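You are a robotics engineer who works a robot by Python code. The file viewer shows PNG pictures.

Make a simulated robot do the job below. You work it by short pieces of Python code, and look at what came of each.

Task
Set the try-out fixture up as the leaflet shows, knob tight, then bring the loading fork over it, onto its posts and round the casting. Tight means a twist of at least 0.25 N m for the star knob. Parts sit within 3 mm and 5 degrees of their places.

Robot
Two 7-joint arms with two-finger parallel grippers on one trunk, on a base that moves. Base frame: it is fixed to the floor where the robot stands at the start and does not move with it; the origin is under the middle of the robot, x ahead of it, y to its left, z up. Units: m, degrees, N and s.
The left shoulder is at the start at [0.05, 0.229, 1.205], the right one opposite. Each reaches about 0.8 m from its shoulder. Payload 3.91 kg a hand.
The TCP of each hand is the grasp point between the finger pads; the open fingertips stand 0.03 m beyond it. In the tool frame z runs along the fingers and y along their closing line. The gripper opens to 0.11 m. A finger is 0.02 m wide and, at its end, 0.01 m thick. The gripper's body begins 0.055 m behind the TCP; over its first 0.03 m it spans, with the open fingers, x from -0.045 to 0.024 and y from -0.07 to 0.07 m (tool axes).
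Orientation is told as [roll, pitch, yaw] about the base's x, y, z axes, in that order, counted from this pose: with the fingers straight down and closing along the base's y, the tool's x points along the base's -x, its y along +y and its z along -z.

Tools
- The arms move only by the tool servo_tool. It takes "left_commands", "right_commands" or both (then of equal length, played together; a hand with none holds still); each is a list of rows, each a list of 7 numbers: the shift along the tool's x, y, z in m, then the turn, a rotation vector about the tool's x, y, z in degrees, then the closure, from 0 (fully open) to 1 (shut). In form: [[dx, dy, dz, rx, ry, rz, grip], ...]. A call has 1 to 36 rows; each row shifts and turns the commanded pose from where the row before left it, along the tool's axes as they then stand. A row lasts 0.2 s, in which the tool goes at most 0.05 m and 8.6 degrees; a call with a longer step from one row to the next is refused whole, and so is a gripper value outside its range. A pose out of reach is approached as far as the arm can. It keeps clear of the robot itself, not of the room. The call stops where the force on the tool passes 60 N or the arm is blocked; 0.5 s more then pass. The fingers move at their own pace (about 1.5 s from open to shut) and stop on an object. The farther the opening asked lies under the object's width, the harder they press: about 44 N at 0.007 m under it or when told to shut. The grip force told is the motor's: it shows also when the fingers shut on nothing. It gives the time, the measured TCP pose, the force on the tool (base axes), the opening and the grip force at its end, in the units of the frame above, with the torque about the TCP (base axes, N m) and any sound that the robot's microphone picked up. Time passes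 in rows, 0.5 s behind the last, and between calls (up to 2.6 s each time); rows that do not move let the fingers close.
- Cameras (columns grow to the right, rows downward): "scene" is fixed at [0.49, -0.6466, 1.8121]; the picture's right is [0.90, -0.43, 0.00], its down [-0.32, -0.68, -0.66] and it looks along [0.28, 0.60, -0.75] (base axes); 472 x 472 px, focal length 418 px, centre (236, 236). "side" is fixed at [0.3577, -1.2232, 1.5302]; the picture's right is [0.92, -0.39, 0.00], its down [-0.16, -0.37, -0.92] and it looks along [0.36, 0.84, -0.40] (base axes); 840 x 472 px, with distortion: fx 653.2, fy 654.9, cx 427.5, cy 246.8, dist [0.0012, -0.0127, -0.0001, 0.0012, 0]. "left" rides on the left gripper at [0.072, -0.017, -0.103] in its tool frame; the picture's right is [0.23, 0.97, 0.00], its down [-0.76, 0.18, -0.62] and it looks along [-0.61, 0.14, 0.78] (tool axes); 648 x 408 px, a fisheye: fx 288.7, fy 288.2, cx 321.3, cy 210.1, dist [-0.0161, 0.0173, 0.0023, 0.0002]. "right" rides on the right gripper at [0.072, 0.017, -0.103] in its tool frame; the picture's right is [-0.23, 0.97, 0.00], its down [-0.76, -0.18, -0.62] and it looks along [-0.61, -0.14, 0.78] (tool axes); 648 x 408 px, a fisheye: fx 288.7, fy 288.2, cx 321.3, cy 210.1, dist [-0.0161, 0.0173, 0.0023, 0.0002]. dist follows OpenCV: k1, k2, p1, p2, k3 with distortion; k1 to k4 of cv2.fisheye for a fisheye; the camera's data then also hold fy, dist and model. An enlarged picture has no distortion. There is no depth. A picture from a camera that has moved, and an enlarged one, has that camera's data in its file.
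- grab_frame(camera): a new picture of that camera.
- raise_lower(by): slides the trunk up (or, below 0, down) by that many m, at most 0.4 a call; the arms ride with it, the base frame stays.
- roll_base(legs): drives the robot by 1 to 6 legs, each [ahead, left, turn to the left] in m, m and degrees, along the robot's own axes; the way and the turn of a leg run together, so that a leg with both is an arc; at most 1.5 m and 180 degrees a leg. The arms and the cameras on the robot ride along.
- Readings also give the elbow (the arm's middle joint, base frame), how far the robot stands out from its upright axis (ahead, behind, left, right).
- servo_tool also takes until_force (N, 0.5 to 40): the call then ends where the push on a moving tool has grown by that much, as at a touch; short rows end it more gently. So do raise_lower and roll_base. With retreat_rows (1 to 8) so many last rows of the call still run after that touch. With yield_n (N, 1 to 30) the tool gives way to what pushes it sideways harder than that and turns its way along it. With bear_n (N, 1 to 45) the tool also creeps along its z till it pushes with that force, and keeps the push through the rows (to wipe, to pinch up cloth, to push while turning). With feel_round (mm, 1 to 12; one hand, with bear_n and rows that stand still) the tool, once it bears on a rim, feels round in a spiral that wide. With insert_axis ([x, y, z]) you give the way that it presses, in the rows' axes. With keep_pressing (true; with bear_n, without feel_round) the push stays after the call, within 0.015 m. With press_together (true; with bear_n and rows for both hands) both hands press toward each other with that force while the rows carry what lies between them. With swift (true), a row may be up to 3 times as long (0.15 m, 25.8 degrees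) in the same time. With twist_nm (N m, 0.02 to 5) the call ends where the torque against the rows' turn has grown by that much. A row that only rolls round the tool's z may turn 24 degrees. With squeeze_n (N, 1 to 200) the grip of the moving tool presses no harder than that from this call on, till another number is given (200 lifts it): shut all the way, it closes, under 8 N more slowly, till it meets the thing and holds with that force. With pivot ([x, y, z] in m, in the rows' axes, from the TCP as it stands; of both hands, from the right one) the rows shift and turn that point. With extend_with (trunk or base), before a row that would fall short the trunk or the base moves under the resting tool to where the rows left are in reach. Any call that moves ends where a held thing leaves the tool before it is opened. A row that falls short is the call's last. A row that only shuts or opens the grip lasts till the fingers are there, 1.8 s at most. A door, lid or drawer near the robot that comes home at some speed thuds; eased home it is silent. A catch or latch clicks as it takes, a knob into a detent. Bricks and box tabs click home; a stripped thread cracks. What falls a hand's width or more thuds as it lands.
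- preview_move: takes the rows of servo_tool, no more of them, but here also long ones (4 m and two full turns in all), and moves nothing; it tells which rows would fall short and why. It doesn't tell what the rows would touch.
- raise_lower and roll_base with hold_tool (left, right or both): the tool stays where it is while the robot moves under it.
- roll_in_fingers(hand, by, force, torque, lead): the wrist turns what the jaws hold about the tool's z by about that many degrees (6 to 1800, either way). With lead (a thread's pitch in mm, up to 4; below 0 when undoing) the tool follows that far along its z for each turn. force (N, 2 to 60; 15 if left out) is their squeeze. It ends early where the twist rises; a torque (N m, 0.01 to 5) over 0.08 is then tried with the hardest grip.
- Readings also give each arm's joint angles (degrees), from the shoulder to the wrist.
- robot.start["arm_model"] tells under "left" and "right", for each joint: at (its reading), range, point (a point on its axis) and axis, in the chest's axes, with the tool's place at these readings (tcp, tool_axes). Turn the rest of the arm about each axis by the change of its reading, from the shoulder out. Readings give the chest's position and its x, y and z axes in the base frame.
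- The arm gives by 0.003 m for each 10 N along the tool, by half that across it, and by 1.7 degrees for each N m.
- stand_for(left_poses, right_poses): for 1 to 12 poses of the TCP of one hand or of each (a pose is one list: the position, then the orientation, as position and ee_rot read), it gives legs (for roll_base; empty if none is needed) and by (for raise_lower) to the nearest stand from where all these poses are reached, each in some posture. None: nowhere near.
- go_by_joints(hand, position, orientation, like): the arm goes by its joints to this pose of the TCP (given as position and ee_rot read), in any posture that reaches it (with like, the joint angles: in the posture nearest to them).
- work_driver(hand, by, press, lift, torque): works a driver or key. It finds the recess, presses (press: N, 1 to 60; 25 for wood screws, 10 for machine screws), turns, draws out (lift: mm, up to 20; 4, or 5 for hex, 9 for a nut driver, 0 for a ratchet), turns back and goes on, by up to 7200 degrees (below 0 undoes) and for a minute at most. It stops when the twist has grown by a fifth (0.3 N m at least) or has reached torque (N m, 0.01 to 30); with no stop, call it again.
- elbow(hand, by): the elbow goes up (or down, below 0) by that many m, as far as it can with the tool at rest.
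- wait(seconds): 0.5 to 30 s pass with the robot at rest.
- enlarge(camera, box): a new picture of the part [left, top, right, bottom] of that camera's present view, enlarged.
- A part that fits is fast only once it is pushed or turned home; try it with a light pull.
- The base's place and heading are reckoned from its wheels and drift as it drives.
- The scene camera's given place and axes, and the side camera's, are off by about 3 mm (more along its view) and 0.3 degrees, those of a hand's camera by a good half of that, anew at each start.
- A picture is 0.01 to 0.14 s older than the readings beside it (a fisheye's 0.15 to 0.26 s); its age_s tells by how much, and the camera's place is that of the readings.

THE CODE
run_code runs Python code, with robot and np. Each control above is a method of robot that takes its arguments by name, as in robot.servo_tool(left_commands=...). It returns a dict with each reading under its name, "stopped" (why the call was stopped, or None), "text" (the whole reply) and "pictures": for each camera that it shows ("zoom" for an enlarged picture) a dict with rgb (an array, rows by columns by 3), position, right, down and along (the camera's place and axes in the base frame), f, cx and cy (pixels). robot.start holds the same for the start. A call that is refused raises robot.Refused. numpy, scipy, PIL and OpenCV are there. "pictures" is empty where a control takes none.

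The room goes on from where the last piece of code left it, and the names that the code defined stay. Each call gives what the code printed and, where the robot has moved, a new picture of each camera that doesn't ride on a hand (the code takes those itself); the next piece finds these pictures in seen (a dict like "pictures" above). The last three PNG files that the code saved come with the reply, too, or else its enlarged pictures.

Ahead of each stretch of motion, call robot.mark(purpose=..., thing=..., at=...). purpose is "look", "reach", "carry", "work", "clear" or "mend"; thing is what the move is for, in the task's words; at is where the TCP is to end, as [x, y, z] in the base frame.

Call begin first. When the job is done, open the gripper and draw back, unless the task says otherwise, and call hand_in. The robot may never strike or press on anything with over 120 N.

Request:
begin()

```text
The code runs in /workdir/runs/start0.
time: 0.0
left_position: [0.4933, 0.1252, 1.2075]
left_ee_rot: [0.0, 0.0, 0.0]
left_wrist_force: [-0.2, 0.7, 1.2]
left_torque: [-0.04, 0.0, -0.03]
left_gripper_width: 0.1099
left_grasp_force: 0.1
left_joint angles: [116.1, 26.7, -94.0, 79.4, -68.4, 101.8, -125.8]
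left_elbow: [0.3071, 0.3518, 1.3281]
right_position: [0.3515, -0.2242, 1.1664]
right_ee_rot: [0.0, -0.1, 0.0]
right_wrist_force: [-0.4, -0.3, -0.1]
right_torque: [0.0, 0.0, 0.01]
right_gripper_width: 0.1101
right_grasp_force: 0.0
right_joint angles: [92.6, 54.2, -61.5, 120.4, -71.9, 115.2, -109.4]
right_elbow: [0.2427, -0.469, 1.2239]
trunk travel left (down, up): [-0.425, 0.078]
robot x, y, heading: [0.0002, 0.0016, -0.3]
stands out: [0.541, 0.295, 0.415, 0.539]
chest position: [0.0016, -0.0003, 1.2056]
chest axes: [[1.0, 0.0, 0.0], [0.0, 1.0, 0.0], [0.0, 0.0, 1.0]]
at 0 s; pictures: scene, side
```

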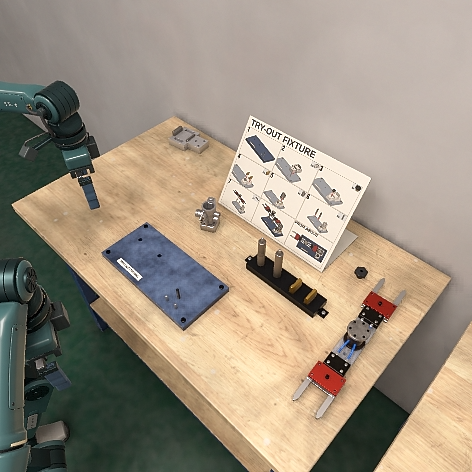

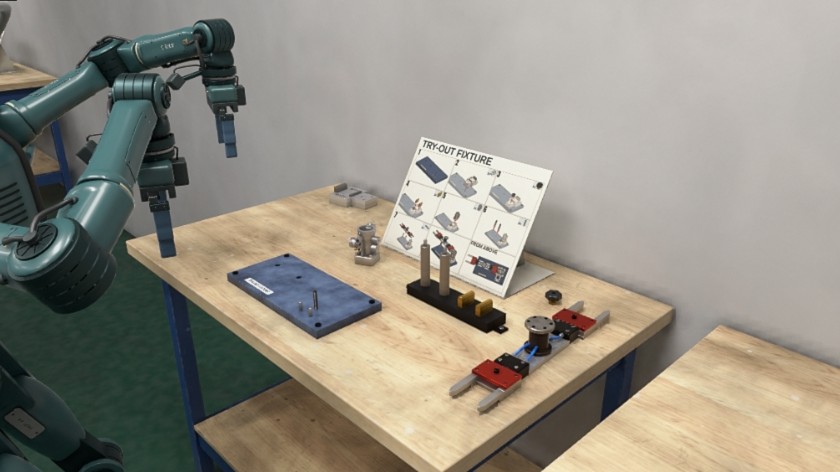

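```python
from PIL import Image
import os
def save(p,name,scale=1):
    im=Image.fromarray(p['rgb'])
    if scale!=1: im=im.resize((int(im.width*scale),int(im.height*scale)),Image.LANCZOS)
    im.save(name)
r=robot.enlarge(camera='scene',box=[215,110,375,270]); print(r['text']); save(r['pictures']['zoom'],'a.png'); print(r['pictures']['zoom']['rgb'].shape, {k:v for k,v in r['pictures']['zoom'].items() if k!='rgb'})
r=robot.enlarge(camera='side',box=[380,130,560,300]); save(r['pictures']['zoom'],'b.png')
print(robot.start.keys())
print(robot.start['arm_model'])
```

```text
2.95 times; it has an f, cx and cy of its own
(472, 472, 3) {'position': array([ 0.49  , -0.6466,  1.8121]), 'right': array([ 0.9047, -0.4261,  0.    ]), 'down': array([-0.3205, -0.6805, -0.6589]), 'along': array([ 0.2807,  0.5961, -0.7522]), 'f': 1234.0, 'cx': 61.9, 'cy': 371.7, 'age_s': 0.105}
dict_keys(['stopped', 'text', 'time', 'left_position', 'left_ee_rot', 'left_wrist_force', 'left_torque', 'left_gripper_width', 'left_grasp_force', 'left_joint angles', 'left_elbow', 'right_position', 'right_ee_rot', 'right_wrist_force', 'right_torque', 'right_gripper_width', 'right_grasp_force', 'right_joint angles', 'right_elbow', 'trunk travel left (down, up)', 'robot x, y, heading', 'stands out', 'chest position', 'chest axes', 'pictures', 'arm_model'])
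{'left': {'at': [116.06, 26.72, -93.95, 79.44, -68.41, 101.79, -125.8], 'range': [[-66.0, 170.0], [-23.0, 147.0], [-147.0, 147.0], [2.0, 144.0], [-164.0, 164.0], [-115.0, 115.0], [-172.0, 172.0]], 'point': [[0.05, 0.1646, 0.0], [0.05, 0.229, 0.0], [0.1246, 0.2708, 0.0365], [0.3074, 0.3506, 0.1244], [0.3766, 0.2865, 0.1512], [0.4935, 0.1246, 0.193], [0.4935, 0.1246, 0.138]], 'axis': [[0.0, -1.0, 0.0], [-0.4393, 0.0, 0.8983], [-0.8024, -0.4496, -0.3924], [0.4105, 0.0615, -0.9098], [-0.5729, 0.7936, -0.2048], [0.8107, 0.5855, 0.001], [-0.0011, -0.0001, 1.0]], 'slides': [False, False, False, False, False, False, False], 'tcp': [0.4937, 0.1246, 0.003], 'tool_axes': [[-1.0, -0.0006, -0.0011], [-0.0006, 1.0, 0.0001], [0.0011, 0.0001, -1.0]]}, 'right': {'at': [92.64, 54.21, -61.53, 120.39, -71.94, 115.16, -109.35], 'range': [[-66.0, 170.0], [-23.0, 147.0], [-147.0, 147.0], [2.0, 144.0], [-164.0, 164.0], [-115.0, 115.0], [-172.0, 172.0]], 'point': [[0.05, -0.1646, 0.0], [0.05, -0.229, 0.0], [0.1043, -0.3044, 0.0025], [0.2449, -0.4702, 0.0185], [0.2908, -0.397, 0.065], [0.3519, -0.2228, 0.1518], [0.352, -0.2228, 0.0968]], 'axis': [[0.0, -1.0, 0.0], [0.046, 0.0, -0.9989], [0.5842, -0.8111, 0.0269], [-0.4268, -0.2788, 0.8603], [0.2999, 0.8538, 0.4255], [-0.9434, 0.3315, -0.0003], [0.0004, 0.0003, -1.0]], 'slides': [False, False, False, False, False, False, False], 'tcp': [0.352, -0.2228, -0.0382], 'tool_axes': [[-1.0, 0.0001, -0.0004], [0.0001, 1.0, 0.0003], [0.0004, 0.0003, -1.0]]}}
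at 0 s; pictures: a.png, b.png
```

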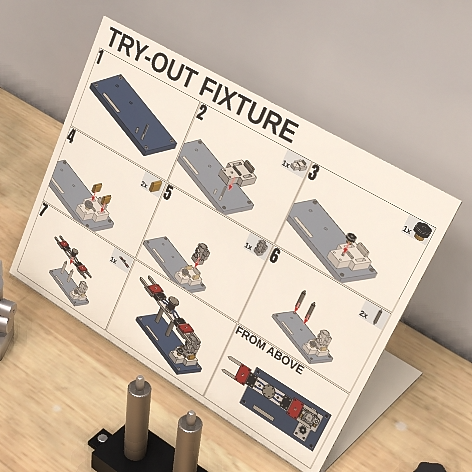

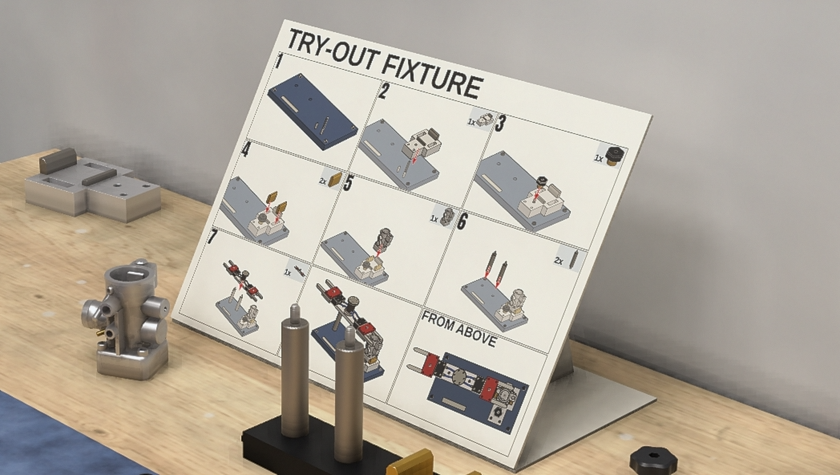

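```python
def zoom(cam,box):
    r=robot.enlarge(camera=cam,box=list(box)); return r['pictures']['zoom']
def zs(cam,box,name,scale=1):
    p=zoom(cam,box); save(p,name,scale); return p
zs('side',[405,140,515,202],'a.png',1.5)
zs('side',[460,160,560,235],'b.png',1.5)
zs('side',[385,175,490,250],'c.png',1.5)
```

```text
at 0 s; pictures: a.png, b.png, c.png
```

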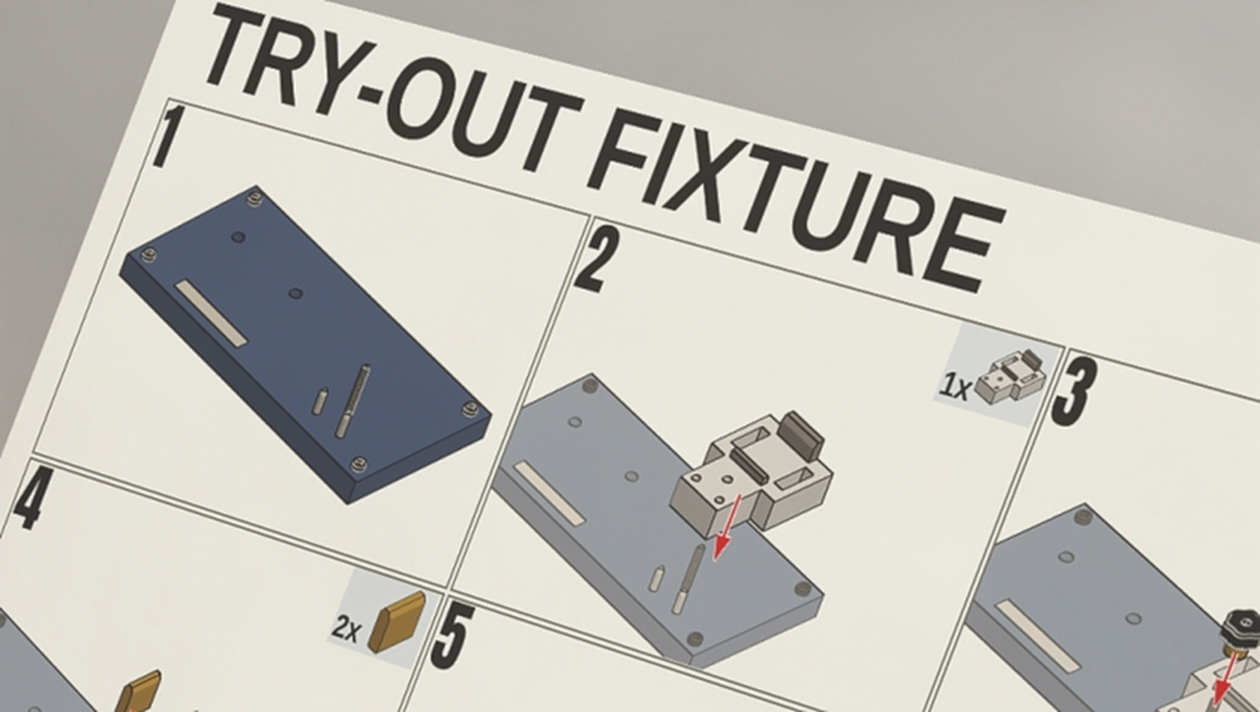

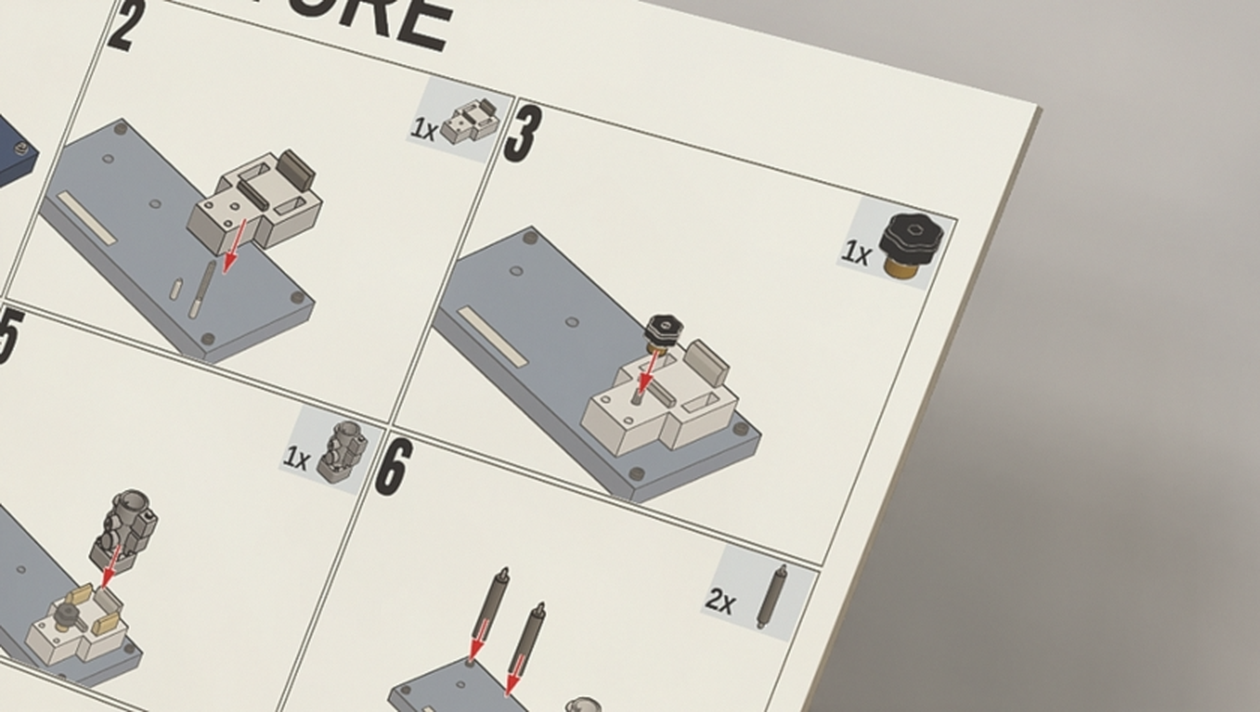

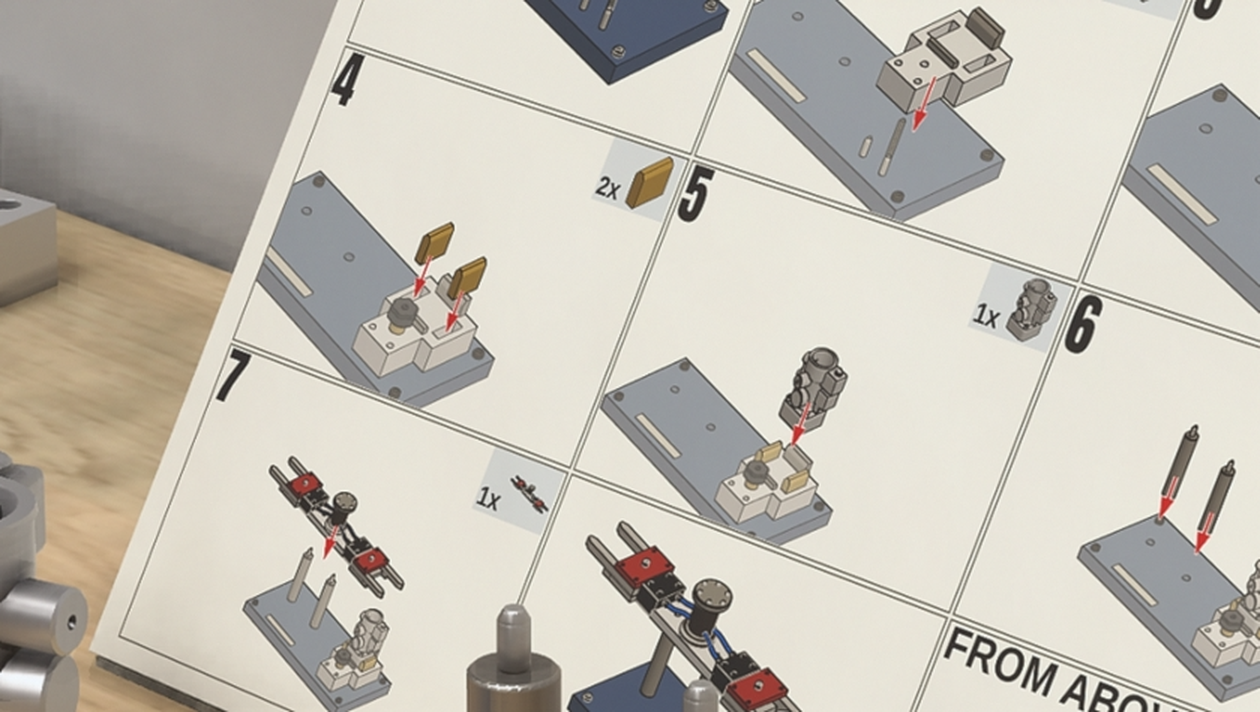

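```python
zs('scene',[268,145,348,225],'a.png',2)
zs('scene',[222,160,302,240],'b.png',2)
zs('scene',[255,195,335,275],'c.png',2)
```

```text
at 0 s; pictures: a.png, b.png, c.png
```

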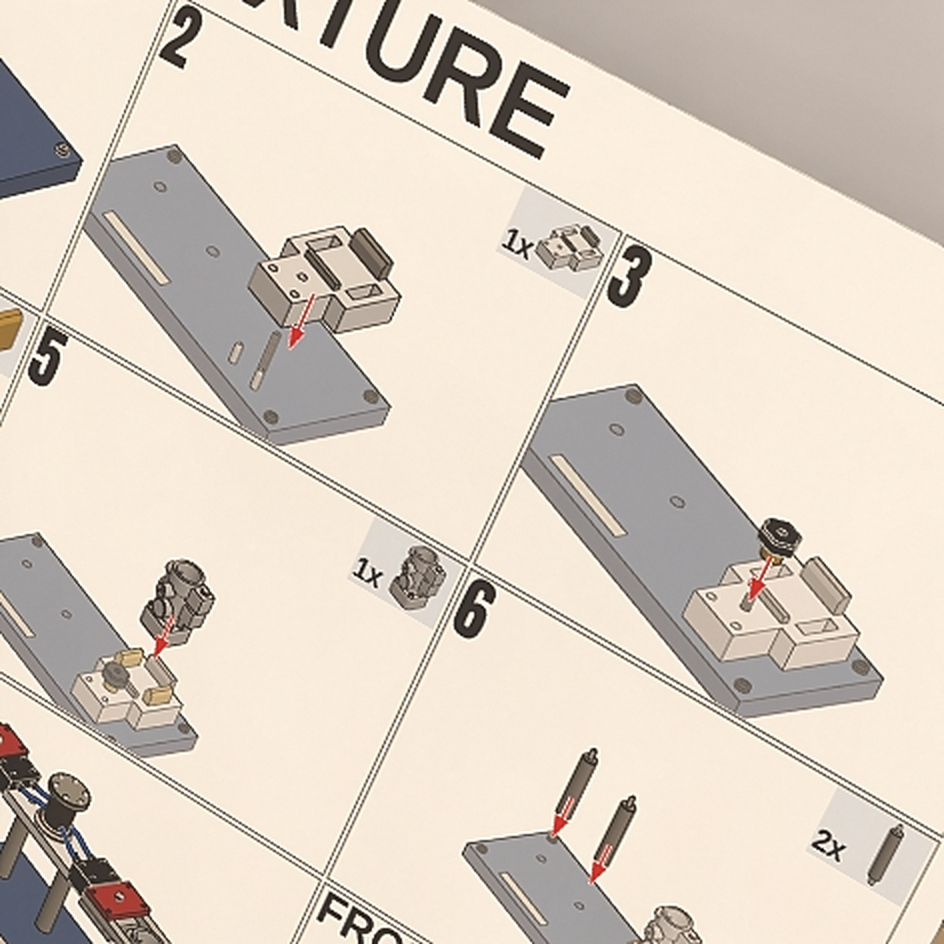

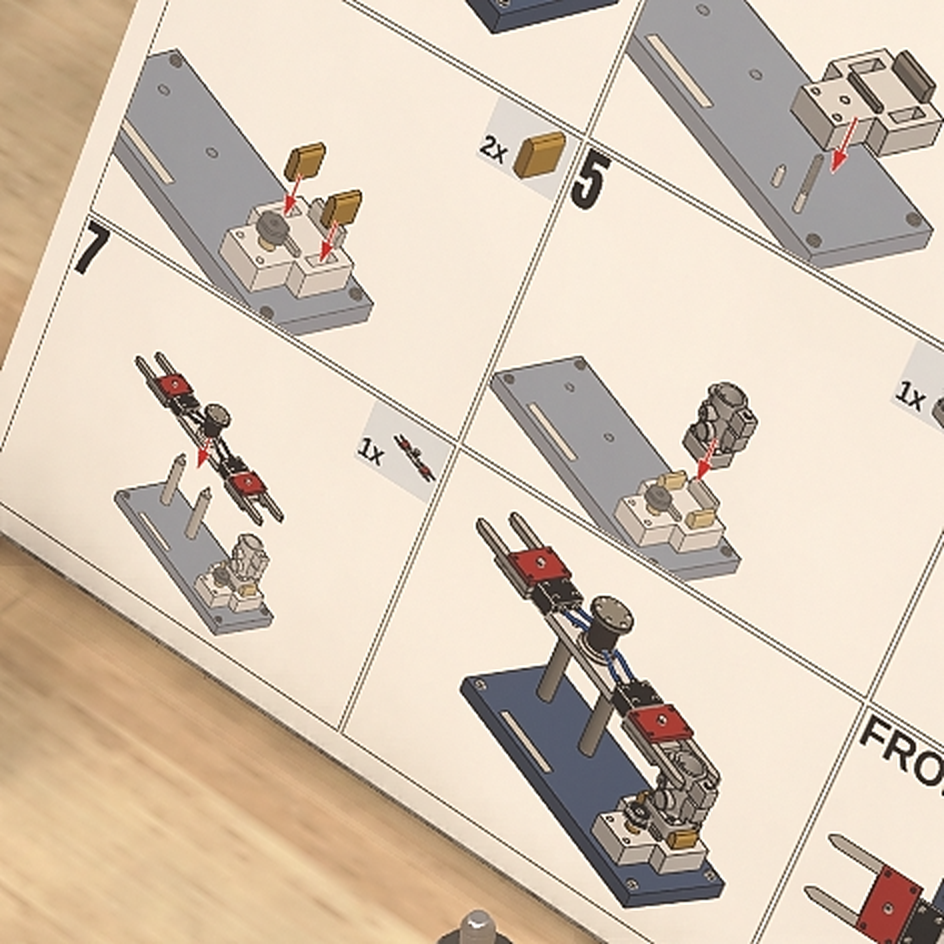

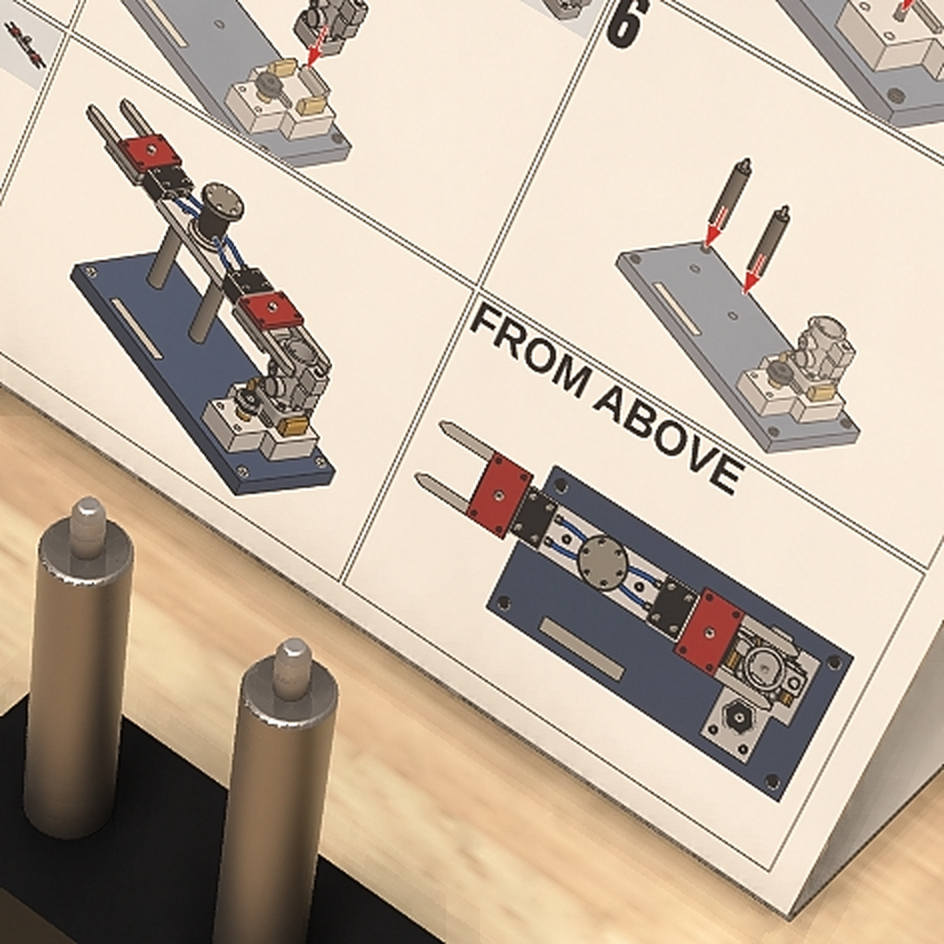

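```python
zs('side',[320,172,390,222],'a.png',1.5)
zs('side',[335,215,400,275],'b.png',1.5)
zs('side',[220,245,390,345],'c.png',1.5)
```

```text
at 0 s; pictures: a.png, b.png, c.png
```

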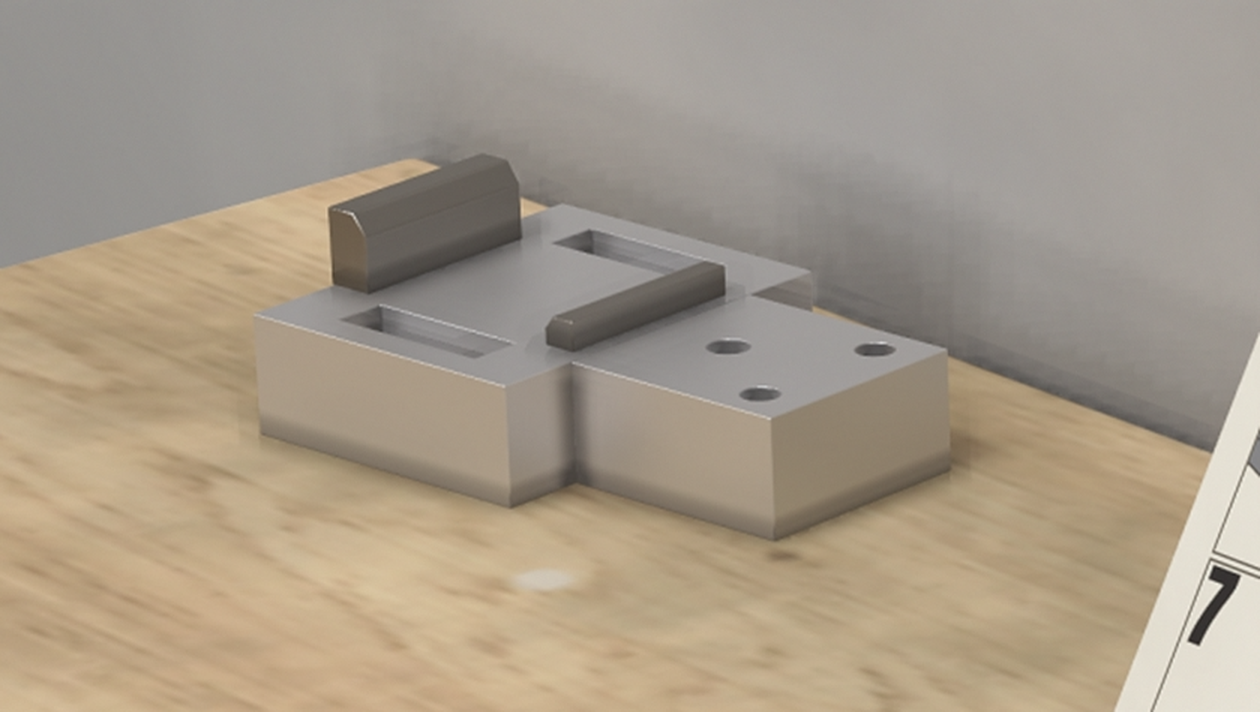

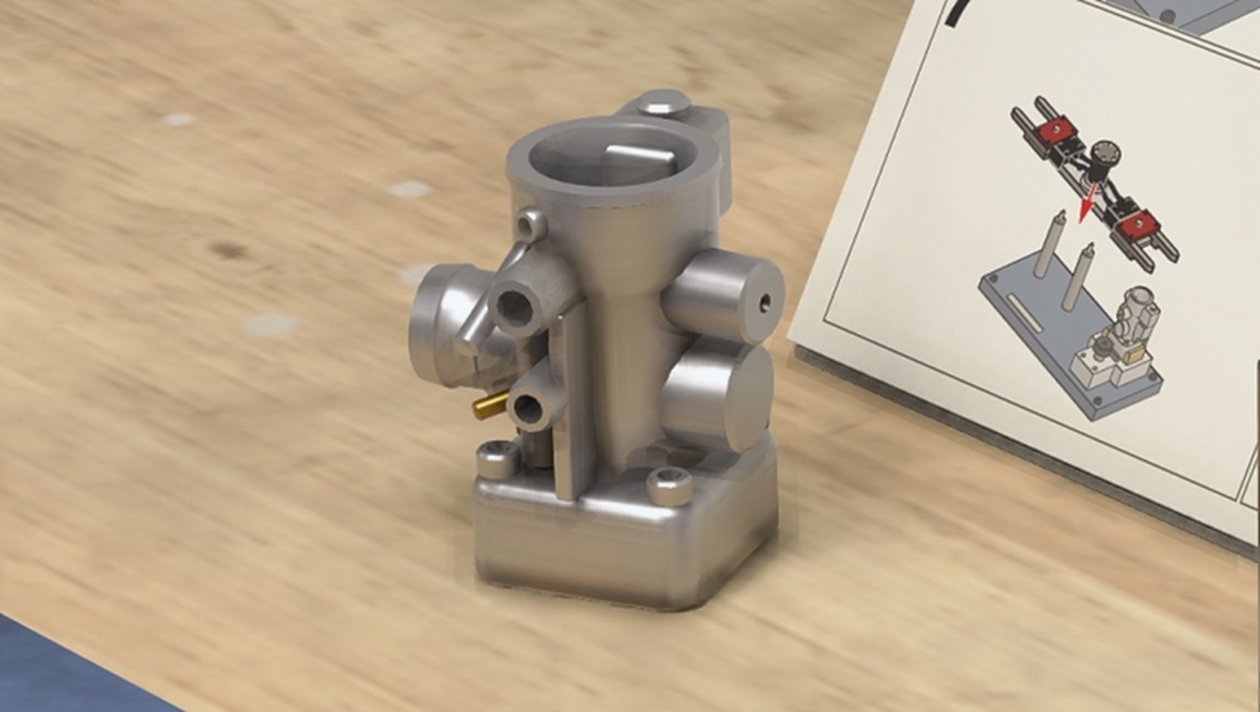

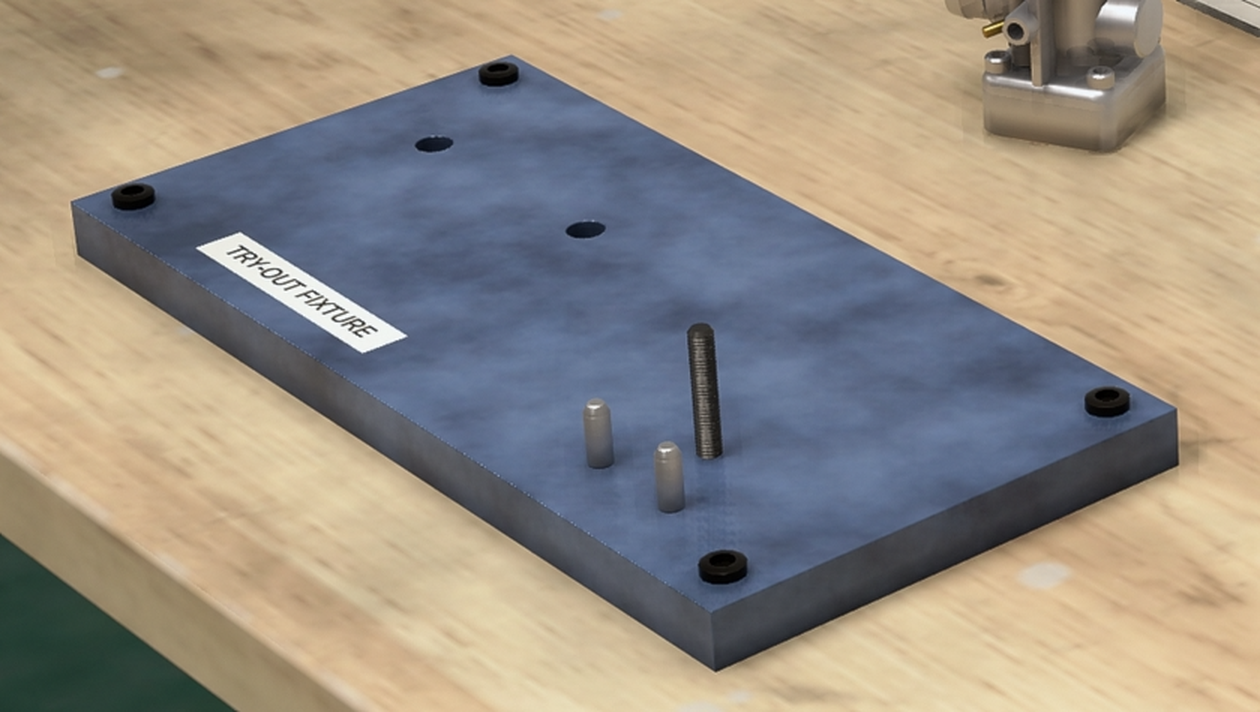

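```python
zs('side',[395,235,525,340],'a.png',1.5)
zs('side',[440,280,620,420],'b.png',1.5)
zs('side',[425,215,520,295],'c.png',1.5)
```

```text
at 0 s; pictures: a.png, b.png, c.png
```

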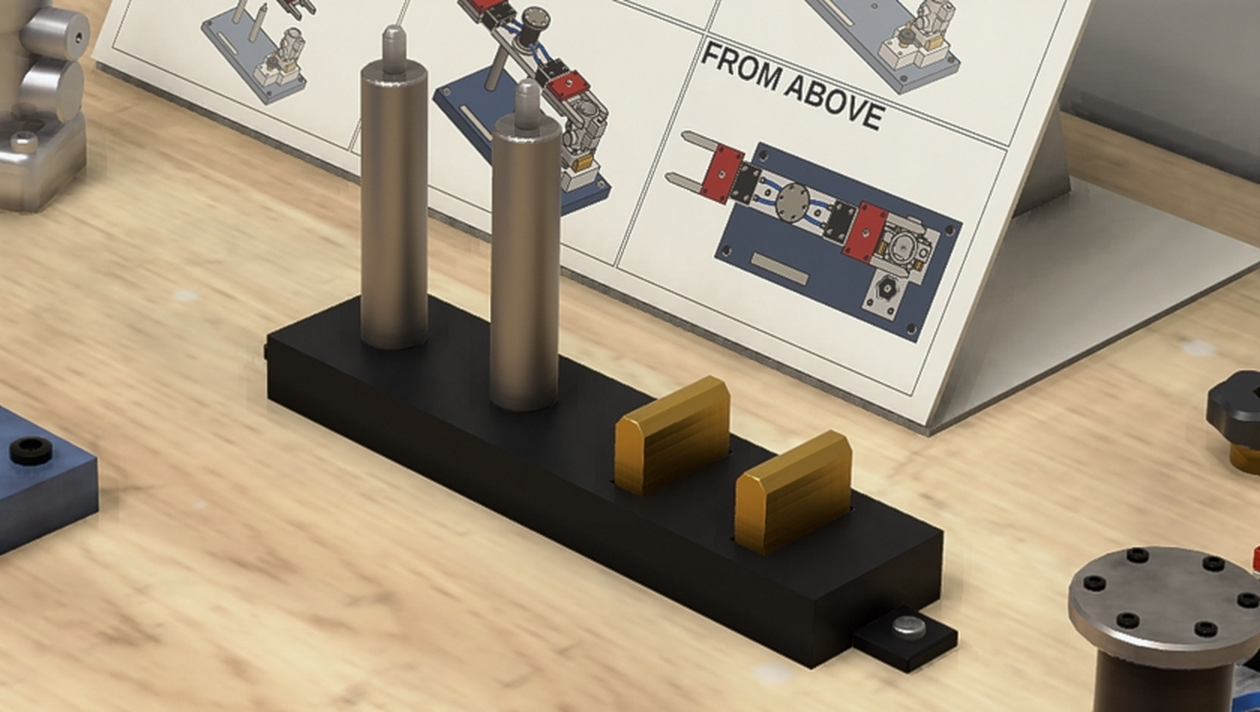

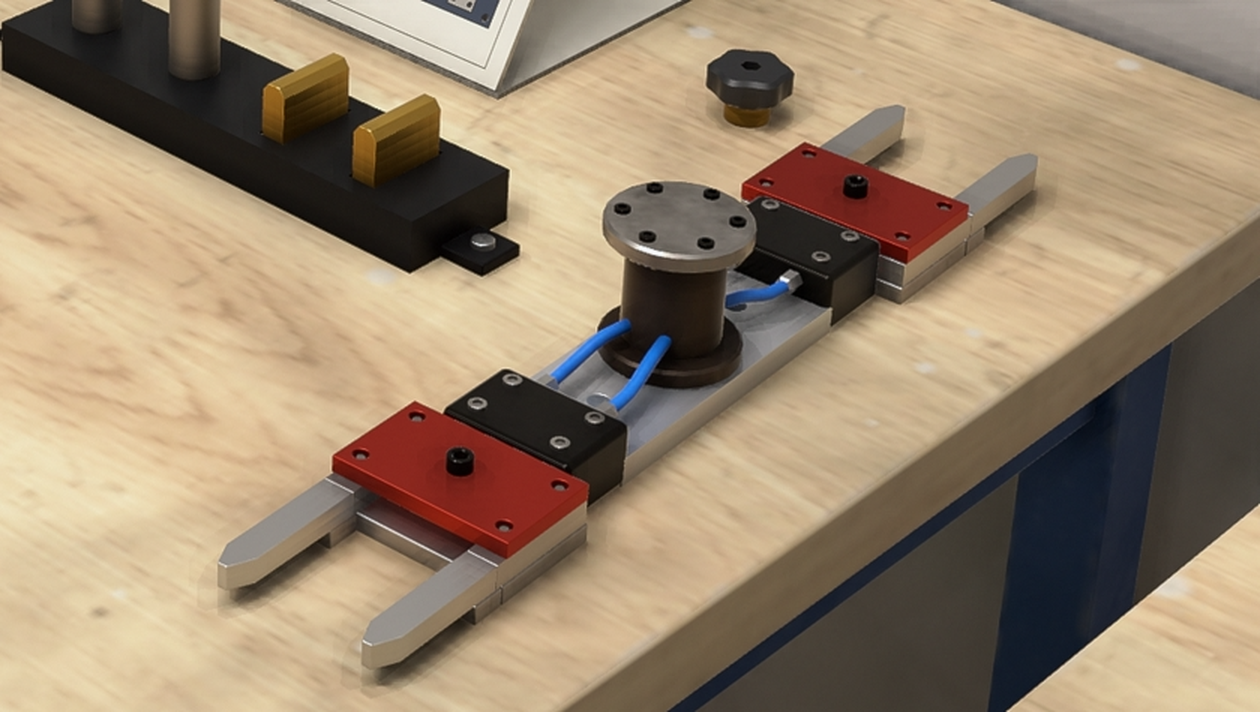

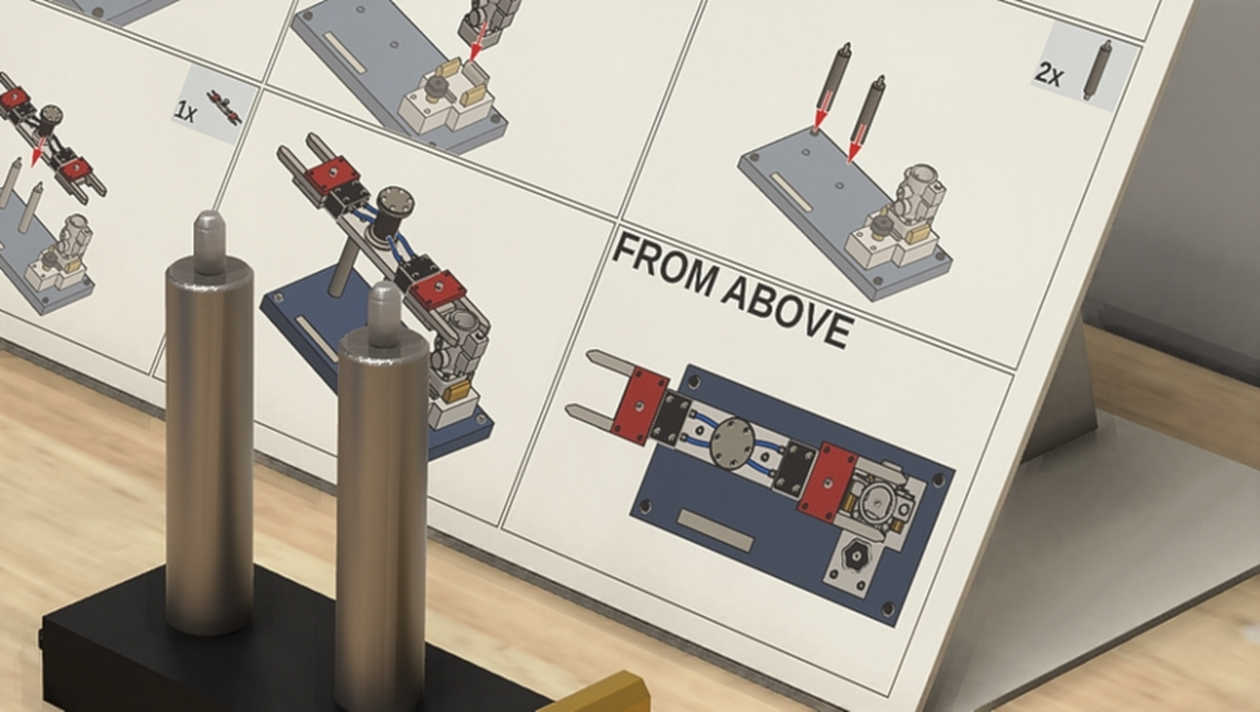

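```python
zs('scene',[150,105,228,183],'a.png',2)
zs('scene',[170,175,248,253],'b.png',2)
zs('scene',[280,265,420,425],'c.png',2.5)
```

```text
at 0 s; pictures: a.png, b.png, c.png
```

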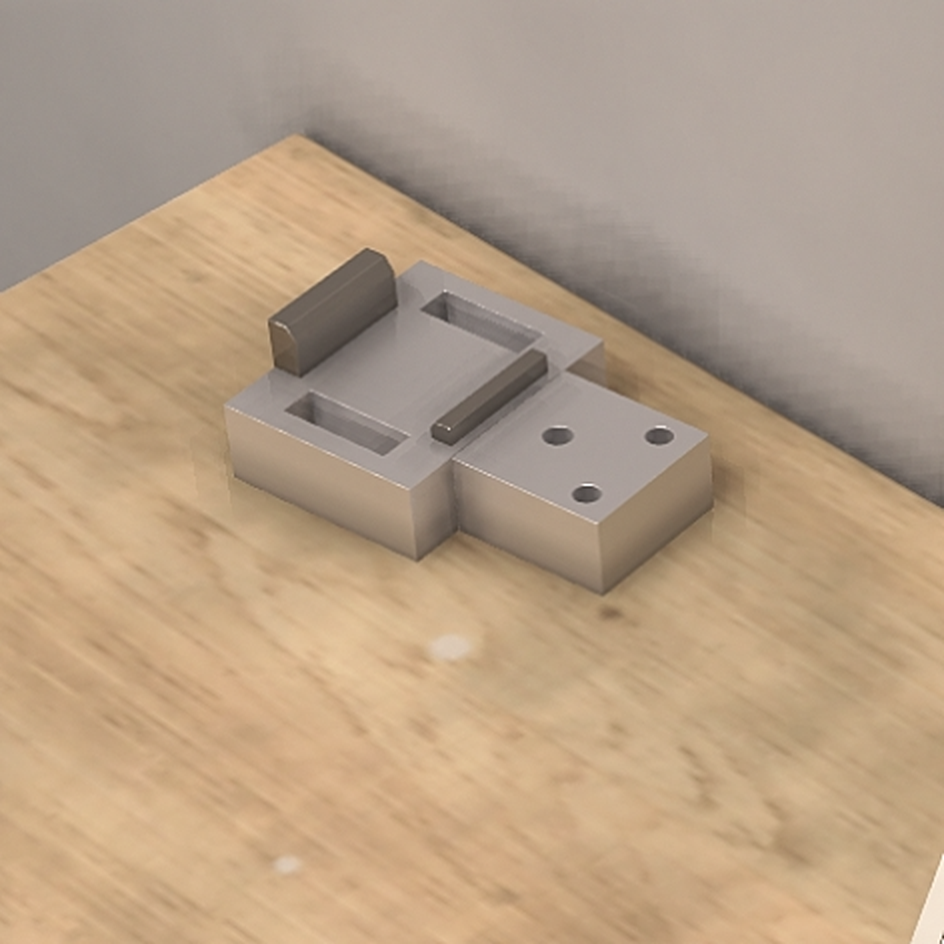

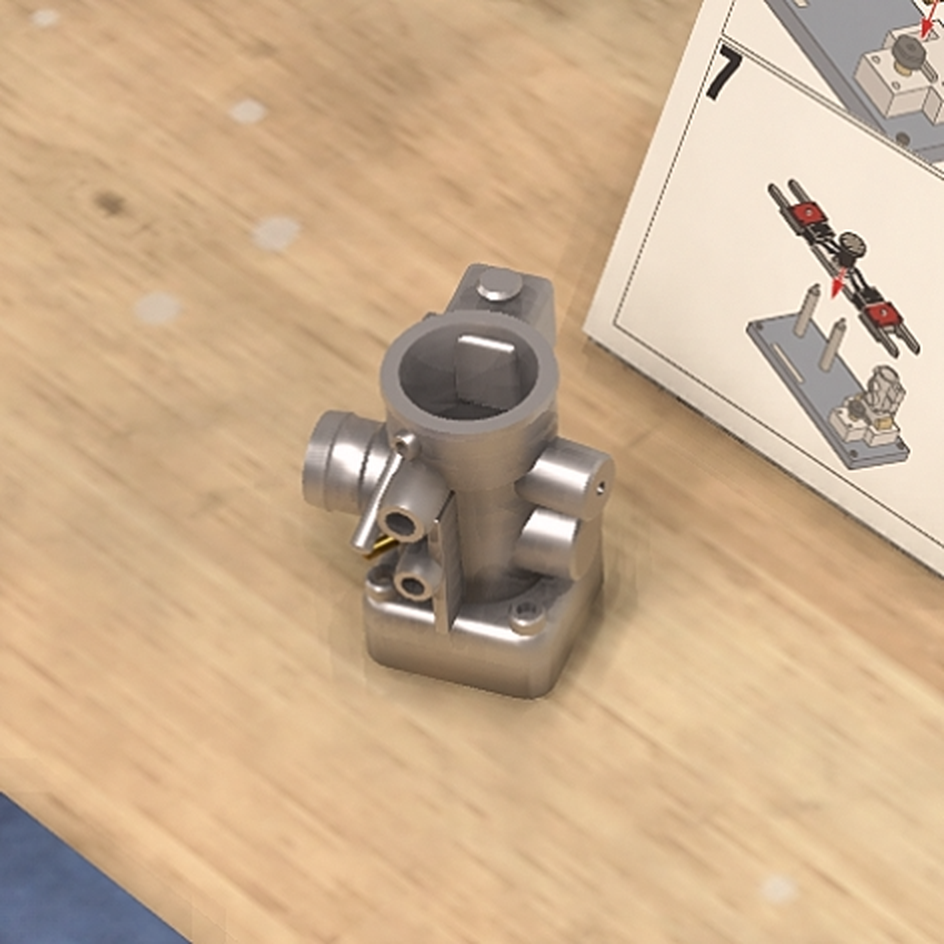

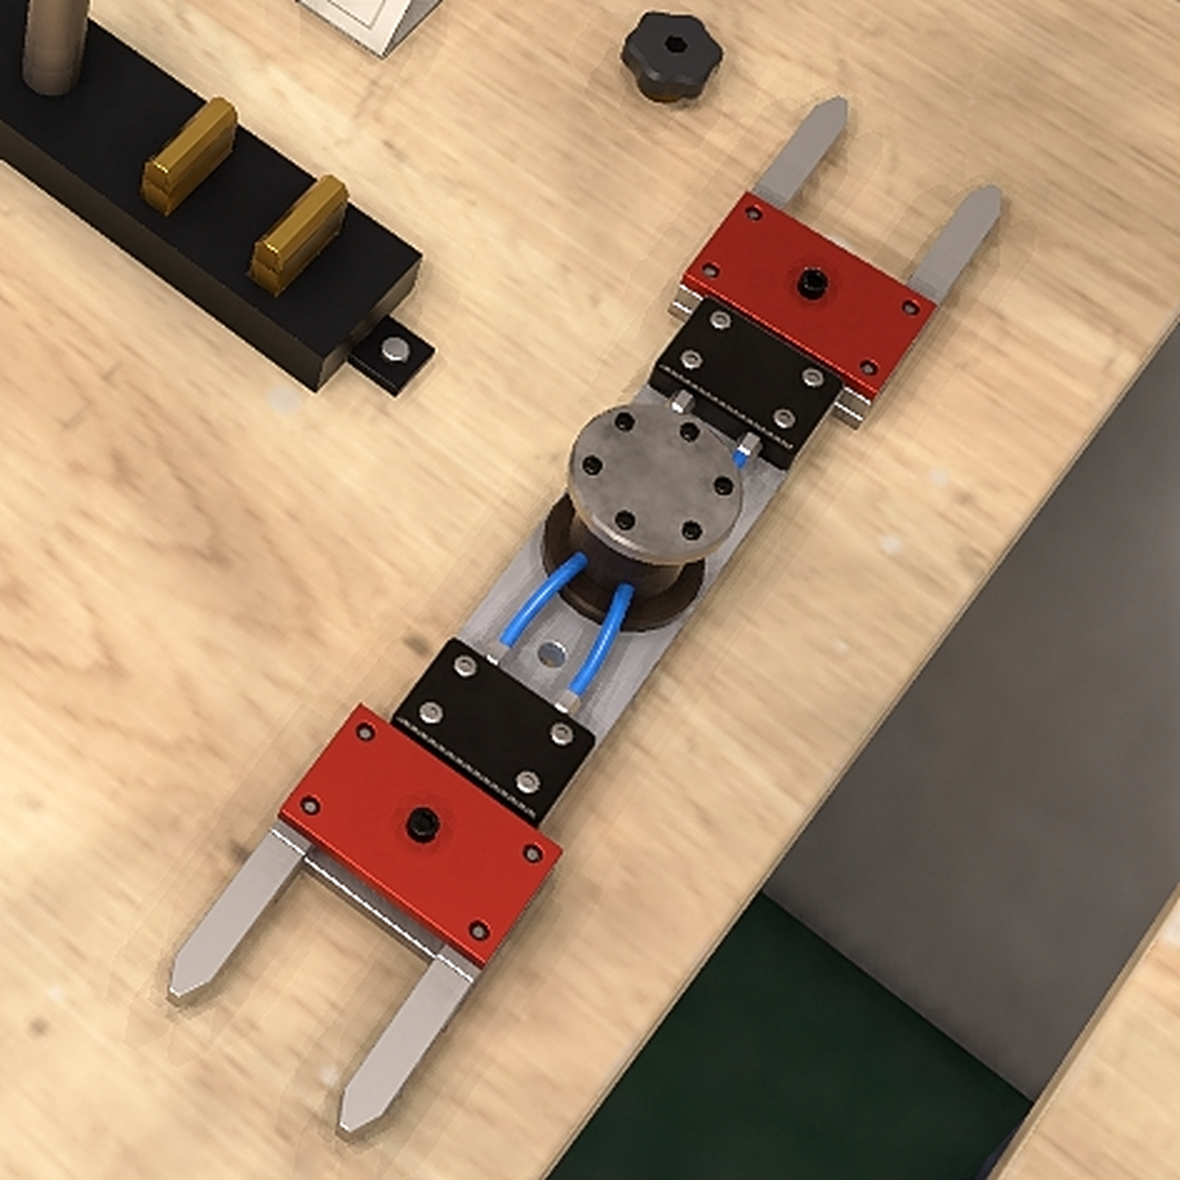

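```python
import cv2, pickle
from scipy.spatial.transform import Rotation as Rot
from scipy.optimize import least_squares
np.set_printoptions(precision=4,suppress=True,linewidth=160)
L0=robot.grab_frame(camera='left'); print(L0['text']); pl=L0['pictures']['left']; print({k:v for k,v in pl.items() if k!='rgb'})
R0=robot.grab_frame(camera='right'); pr=R0['pictures']['right']; print({k:v for k,v in pr.items() if k!='rgb'})
save(pl,'a.png',2); save(pr,'b.png',2)
print({k:{kk:vv for kk,vv in v.items() if kk!='rgb'} for k,v in robot.start['pictures'].items()})
```

```text
taken
{'position': array([0.421, 0.108, 1.31 ]), 'right': array([-0.2283,  0.9736,  0.0013]), 'down': array([0.7611, 0.1777, 0.6239]), 'along': array([ 0.6072,  0.1433, -0.7816]), 'f': 288.7, 'cx': 321.3, 'cy': 210.1, 'fy': 288.2, 'dist': array([-0.0161,  0.0173,  0.0023,  0.0002]), 'model': 'fisheye', 'age_s': 0.174}
{'position': array([ 0.2788, -0.2056,  1.2701]), 'right': array([0.2277, 0.9737, 0.0002]), 'down': array([ 0.7606, -0.178 ,  0.6243]), 'along': array([ 0.6079, -0.142 , -0.7812]), 'f': 288.7, 'cx': 321.3, 'cy': 210.1, 'fy': 288.2, 'dist': array([-0.0161,  0.0173,  0.0023,  0.0002]), 'model': 'fisheye', 'age_s': 0.224}
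{'scene': {'position': array([ 0.49  , -0.6466,  1.8121]), 'right': array([ 0.9047, -0.4261,  0.    ]), 'down': array([-0.3205, -0.6805, -0.6589]), 'along': array([ 0.2807,  0.5961, -0.7522]), 'f': 418.3, 'cx': 236.0, 'cy': 236.0, 'age_s': 0.105}, 'right': {'position': array([ 0.2788, -0.2056,  1.2701]), 'right': array([0.2277, 0.9737, 0.0002]), 'down': array([ 0.7606, -0.178 ,  0.6243]), 'along': array([ 0.6079, -0.142 , -0.7812]), 'f': 288.7, 'cx': 321.3, 'cy': 210.1, 'fy': 288.2, 'dist': array([-0.0161,  0.0173,  0.0023,  0.0002]), 'model': 'fisheye', 'age_s': 0.224}, 'left': {'position': array([0.421, 0.108, 1.31 ]), 'right': array([-0.2283,  0.9736,  0.0013]), 'down': array([0.7611, 0.1777, 0.6239]), 'along': array([ 0.6072,  0.1433, -0.7816]), 'f': 288.7, 'cx': 321.3, 'cy': 210.1, 'fy': 288.2, 'dist': array([-0.0161,  0.0173,  0.0023,  0.0002]), 'model': 'fisheye', 'age_s': 0.174}, 'side': {'position': array([ 0.3577, -1.2232,  1.5302]), 'right': array([ 0.9205, -0.3907,  0.    ]), 'down': array([-0.157 , -0.37  , -0.9157]), 'along': array([ 0.3578,  0.8429, -0.4019]), 'f': 653.2, 'cx': 427.5, 'cy': 246.8, 'fy': 654.9, 'dist': array([ 0.0012, -0.0127, -0.0001,  0.0012,  0.    ]), 'model': 'radial', 'age_s': 0.118}}
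at 0 s; pictures: a.png, b.png
```

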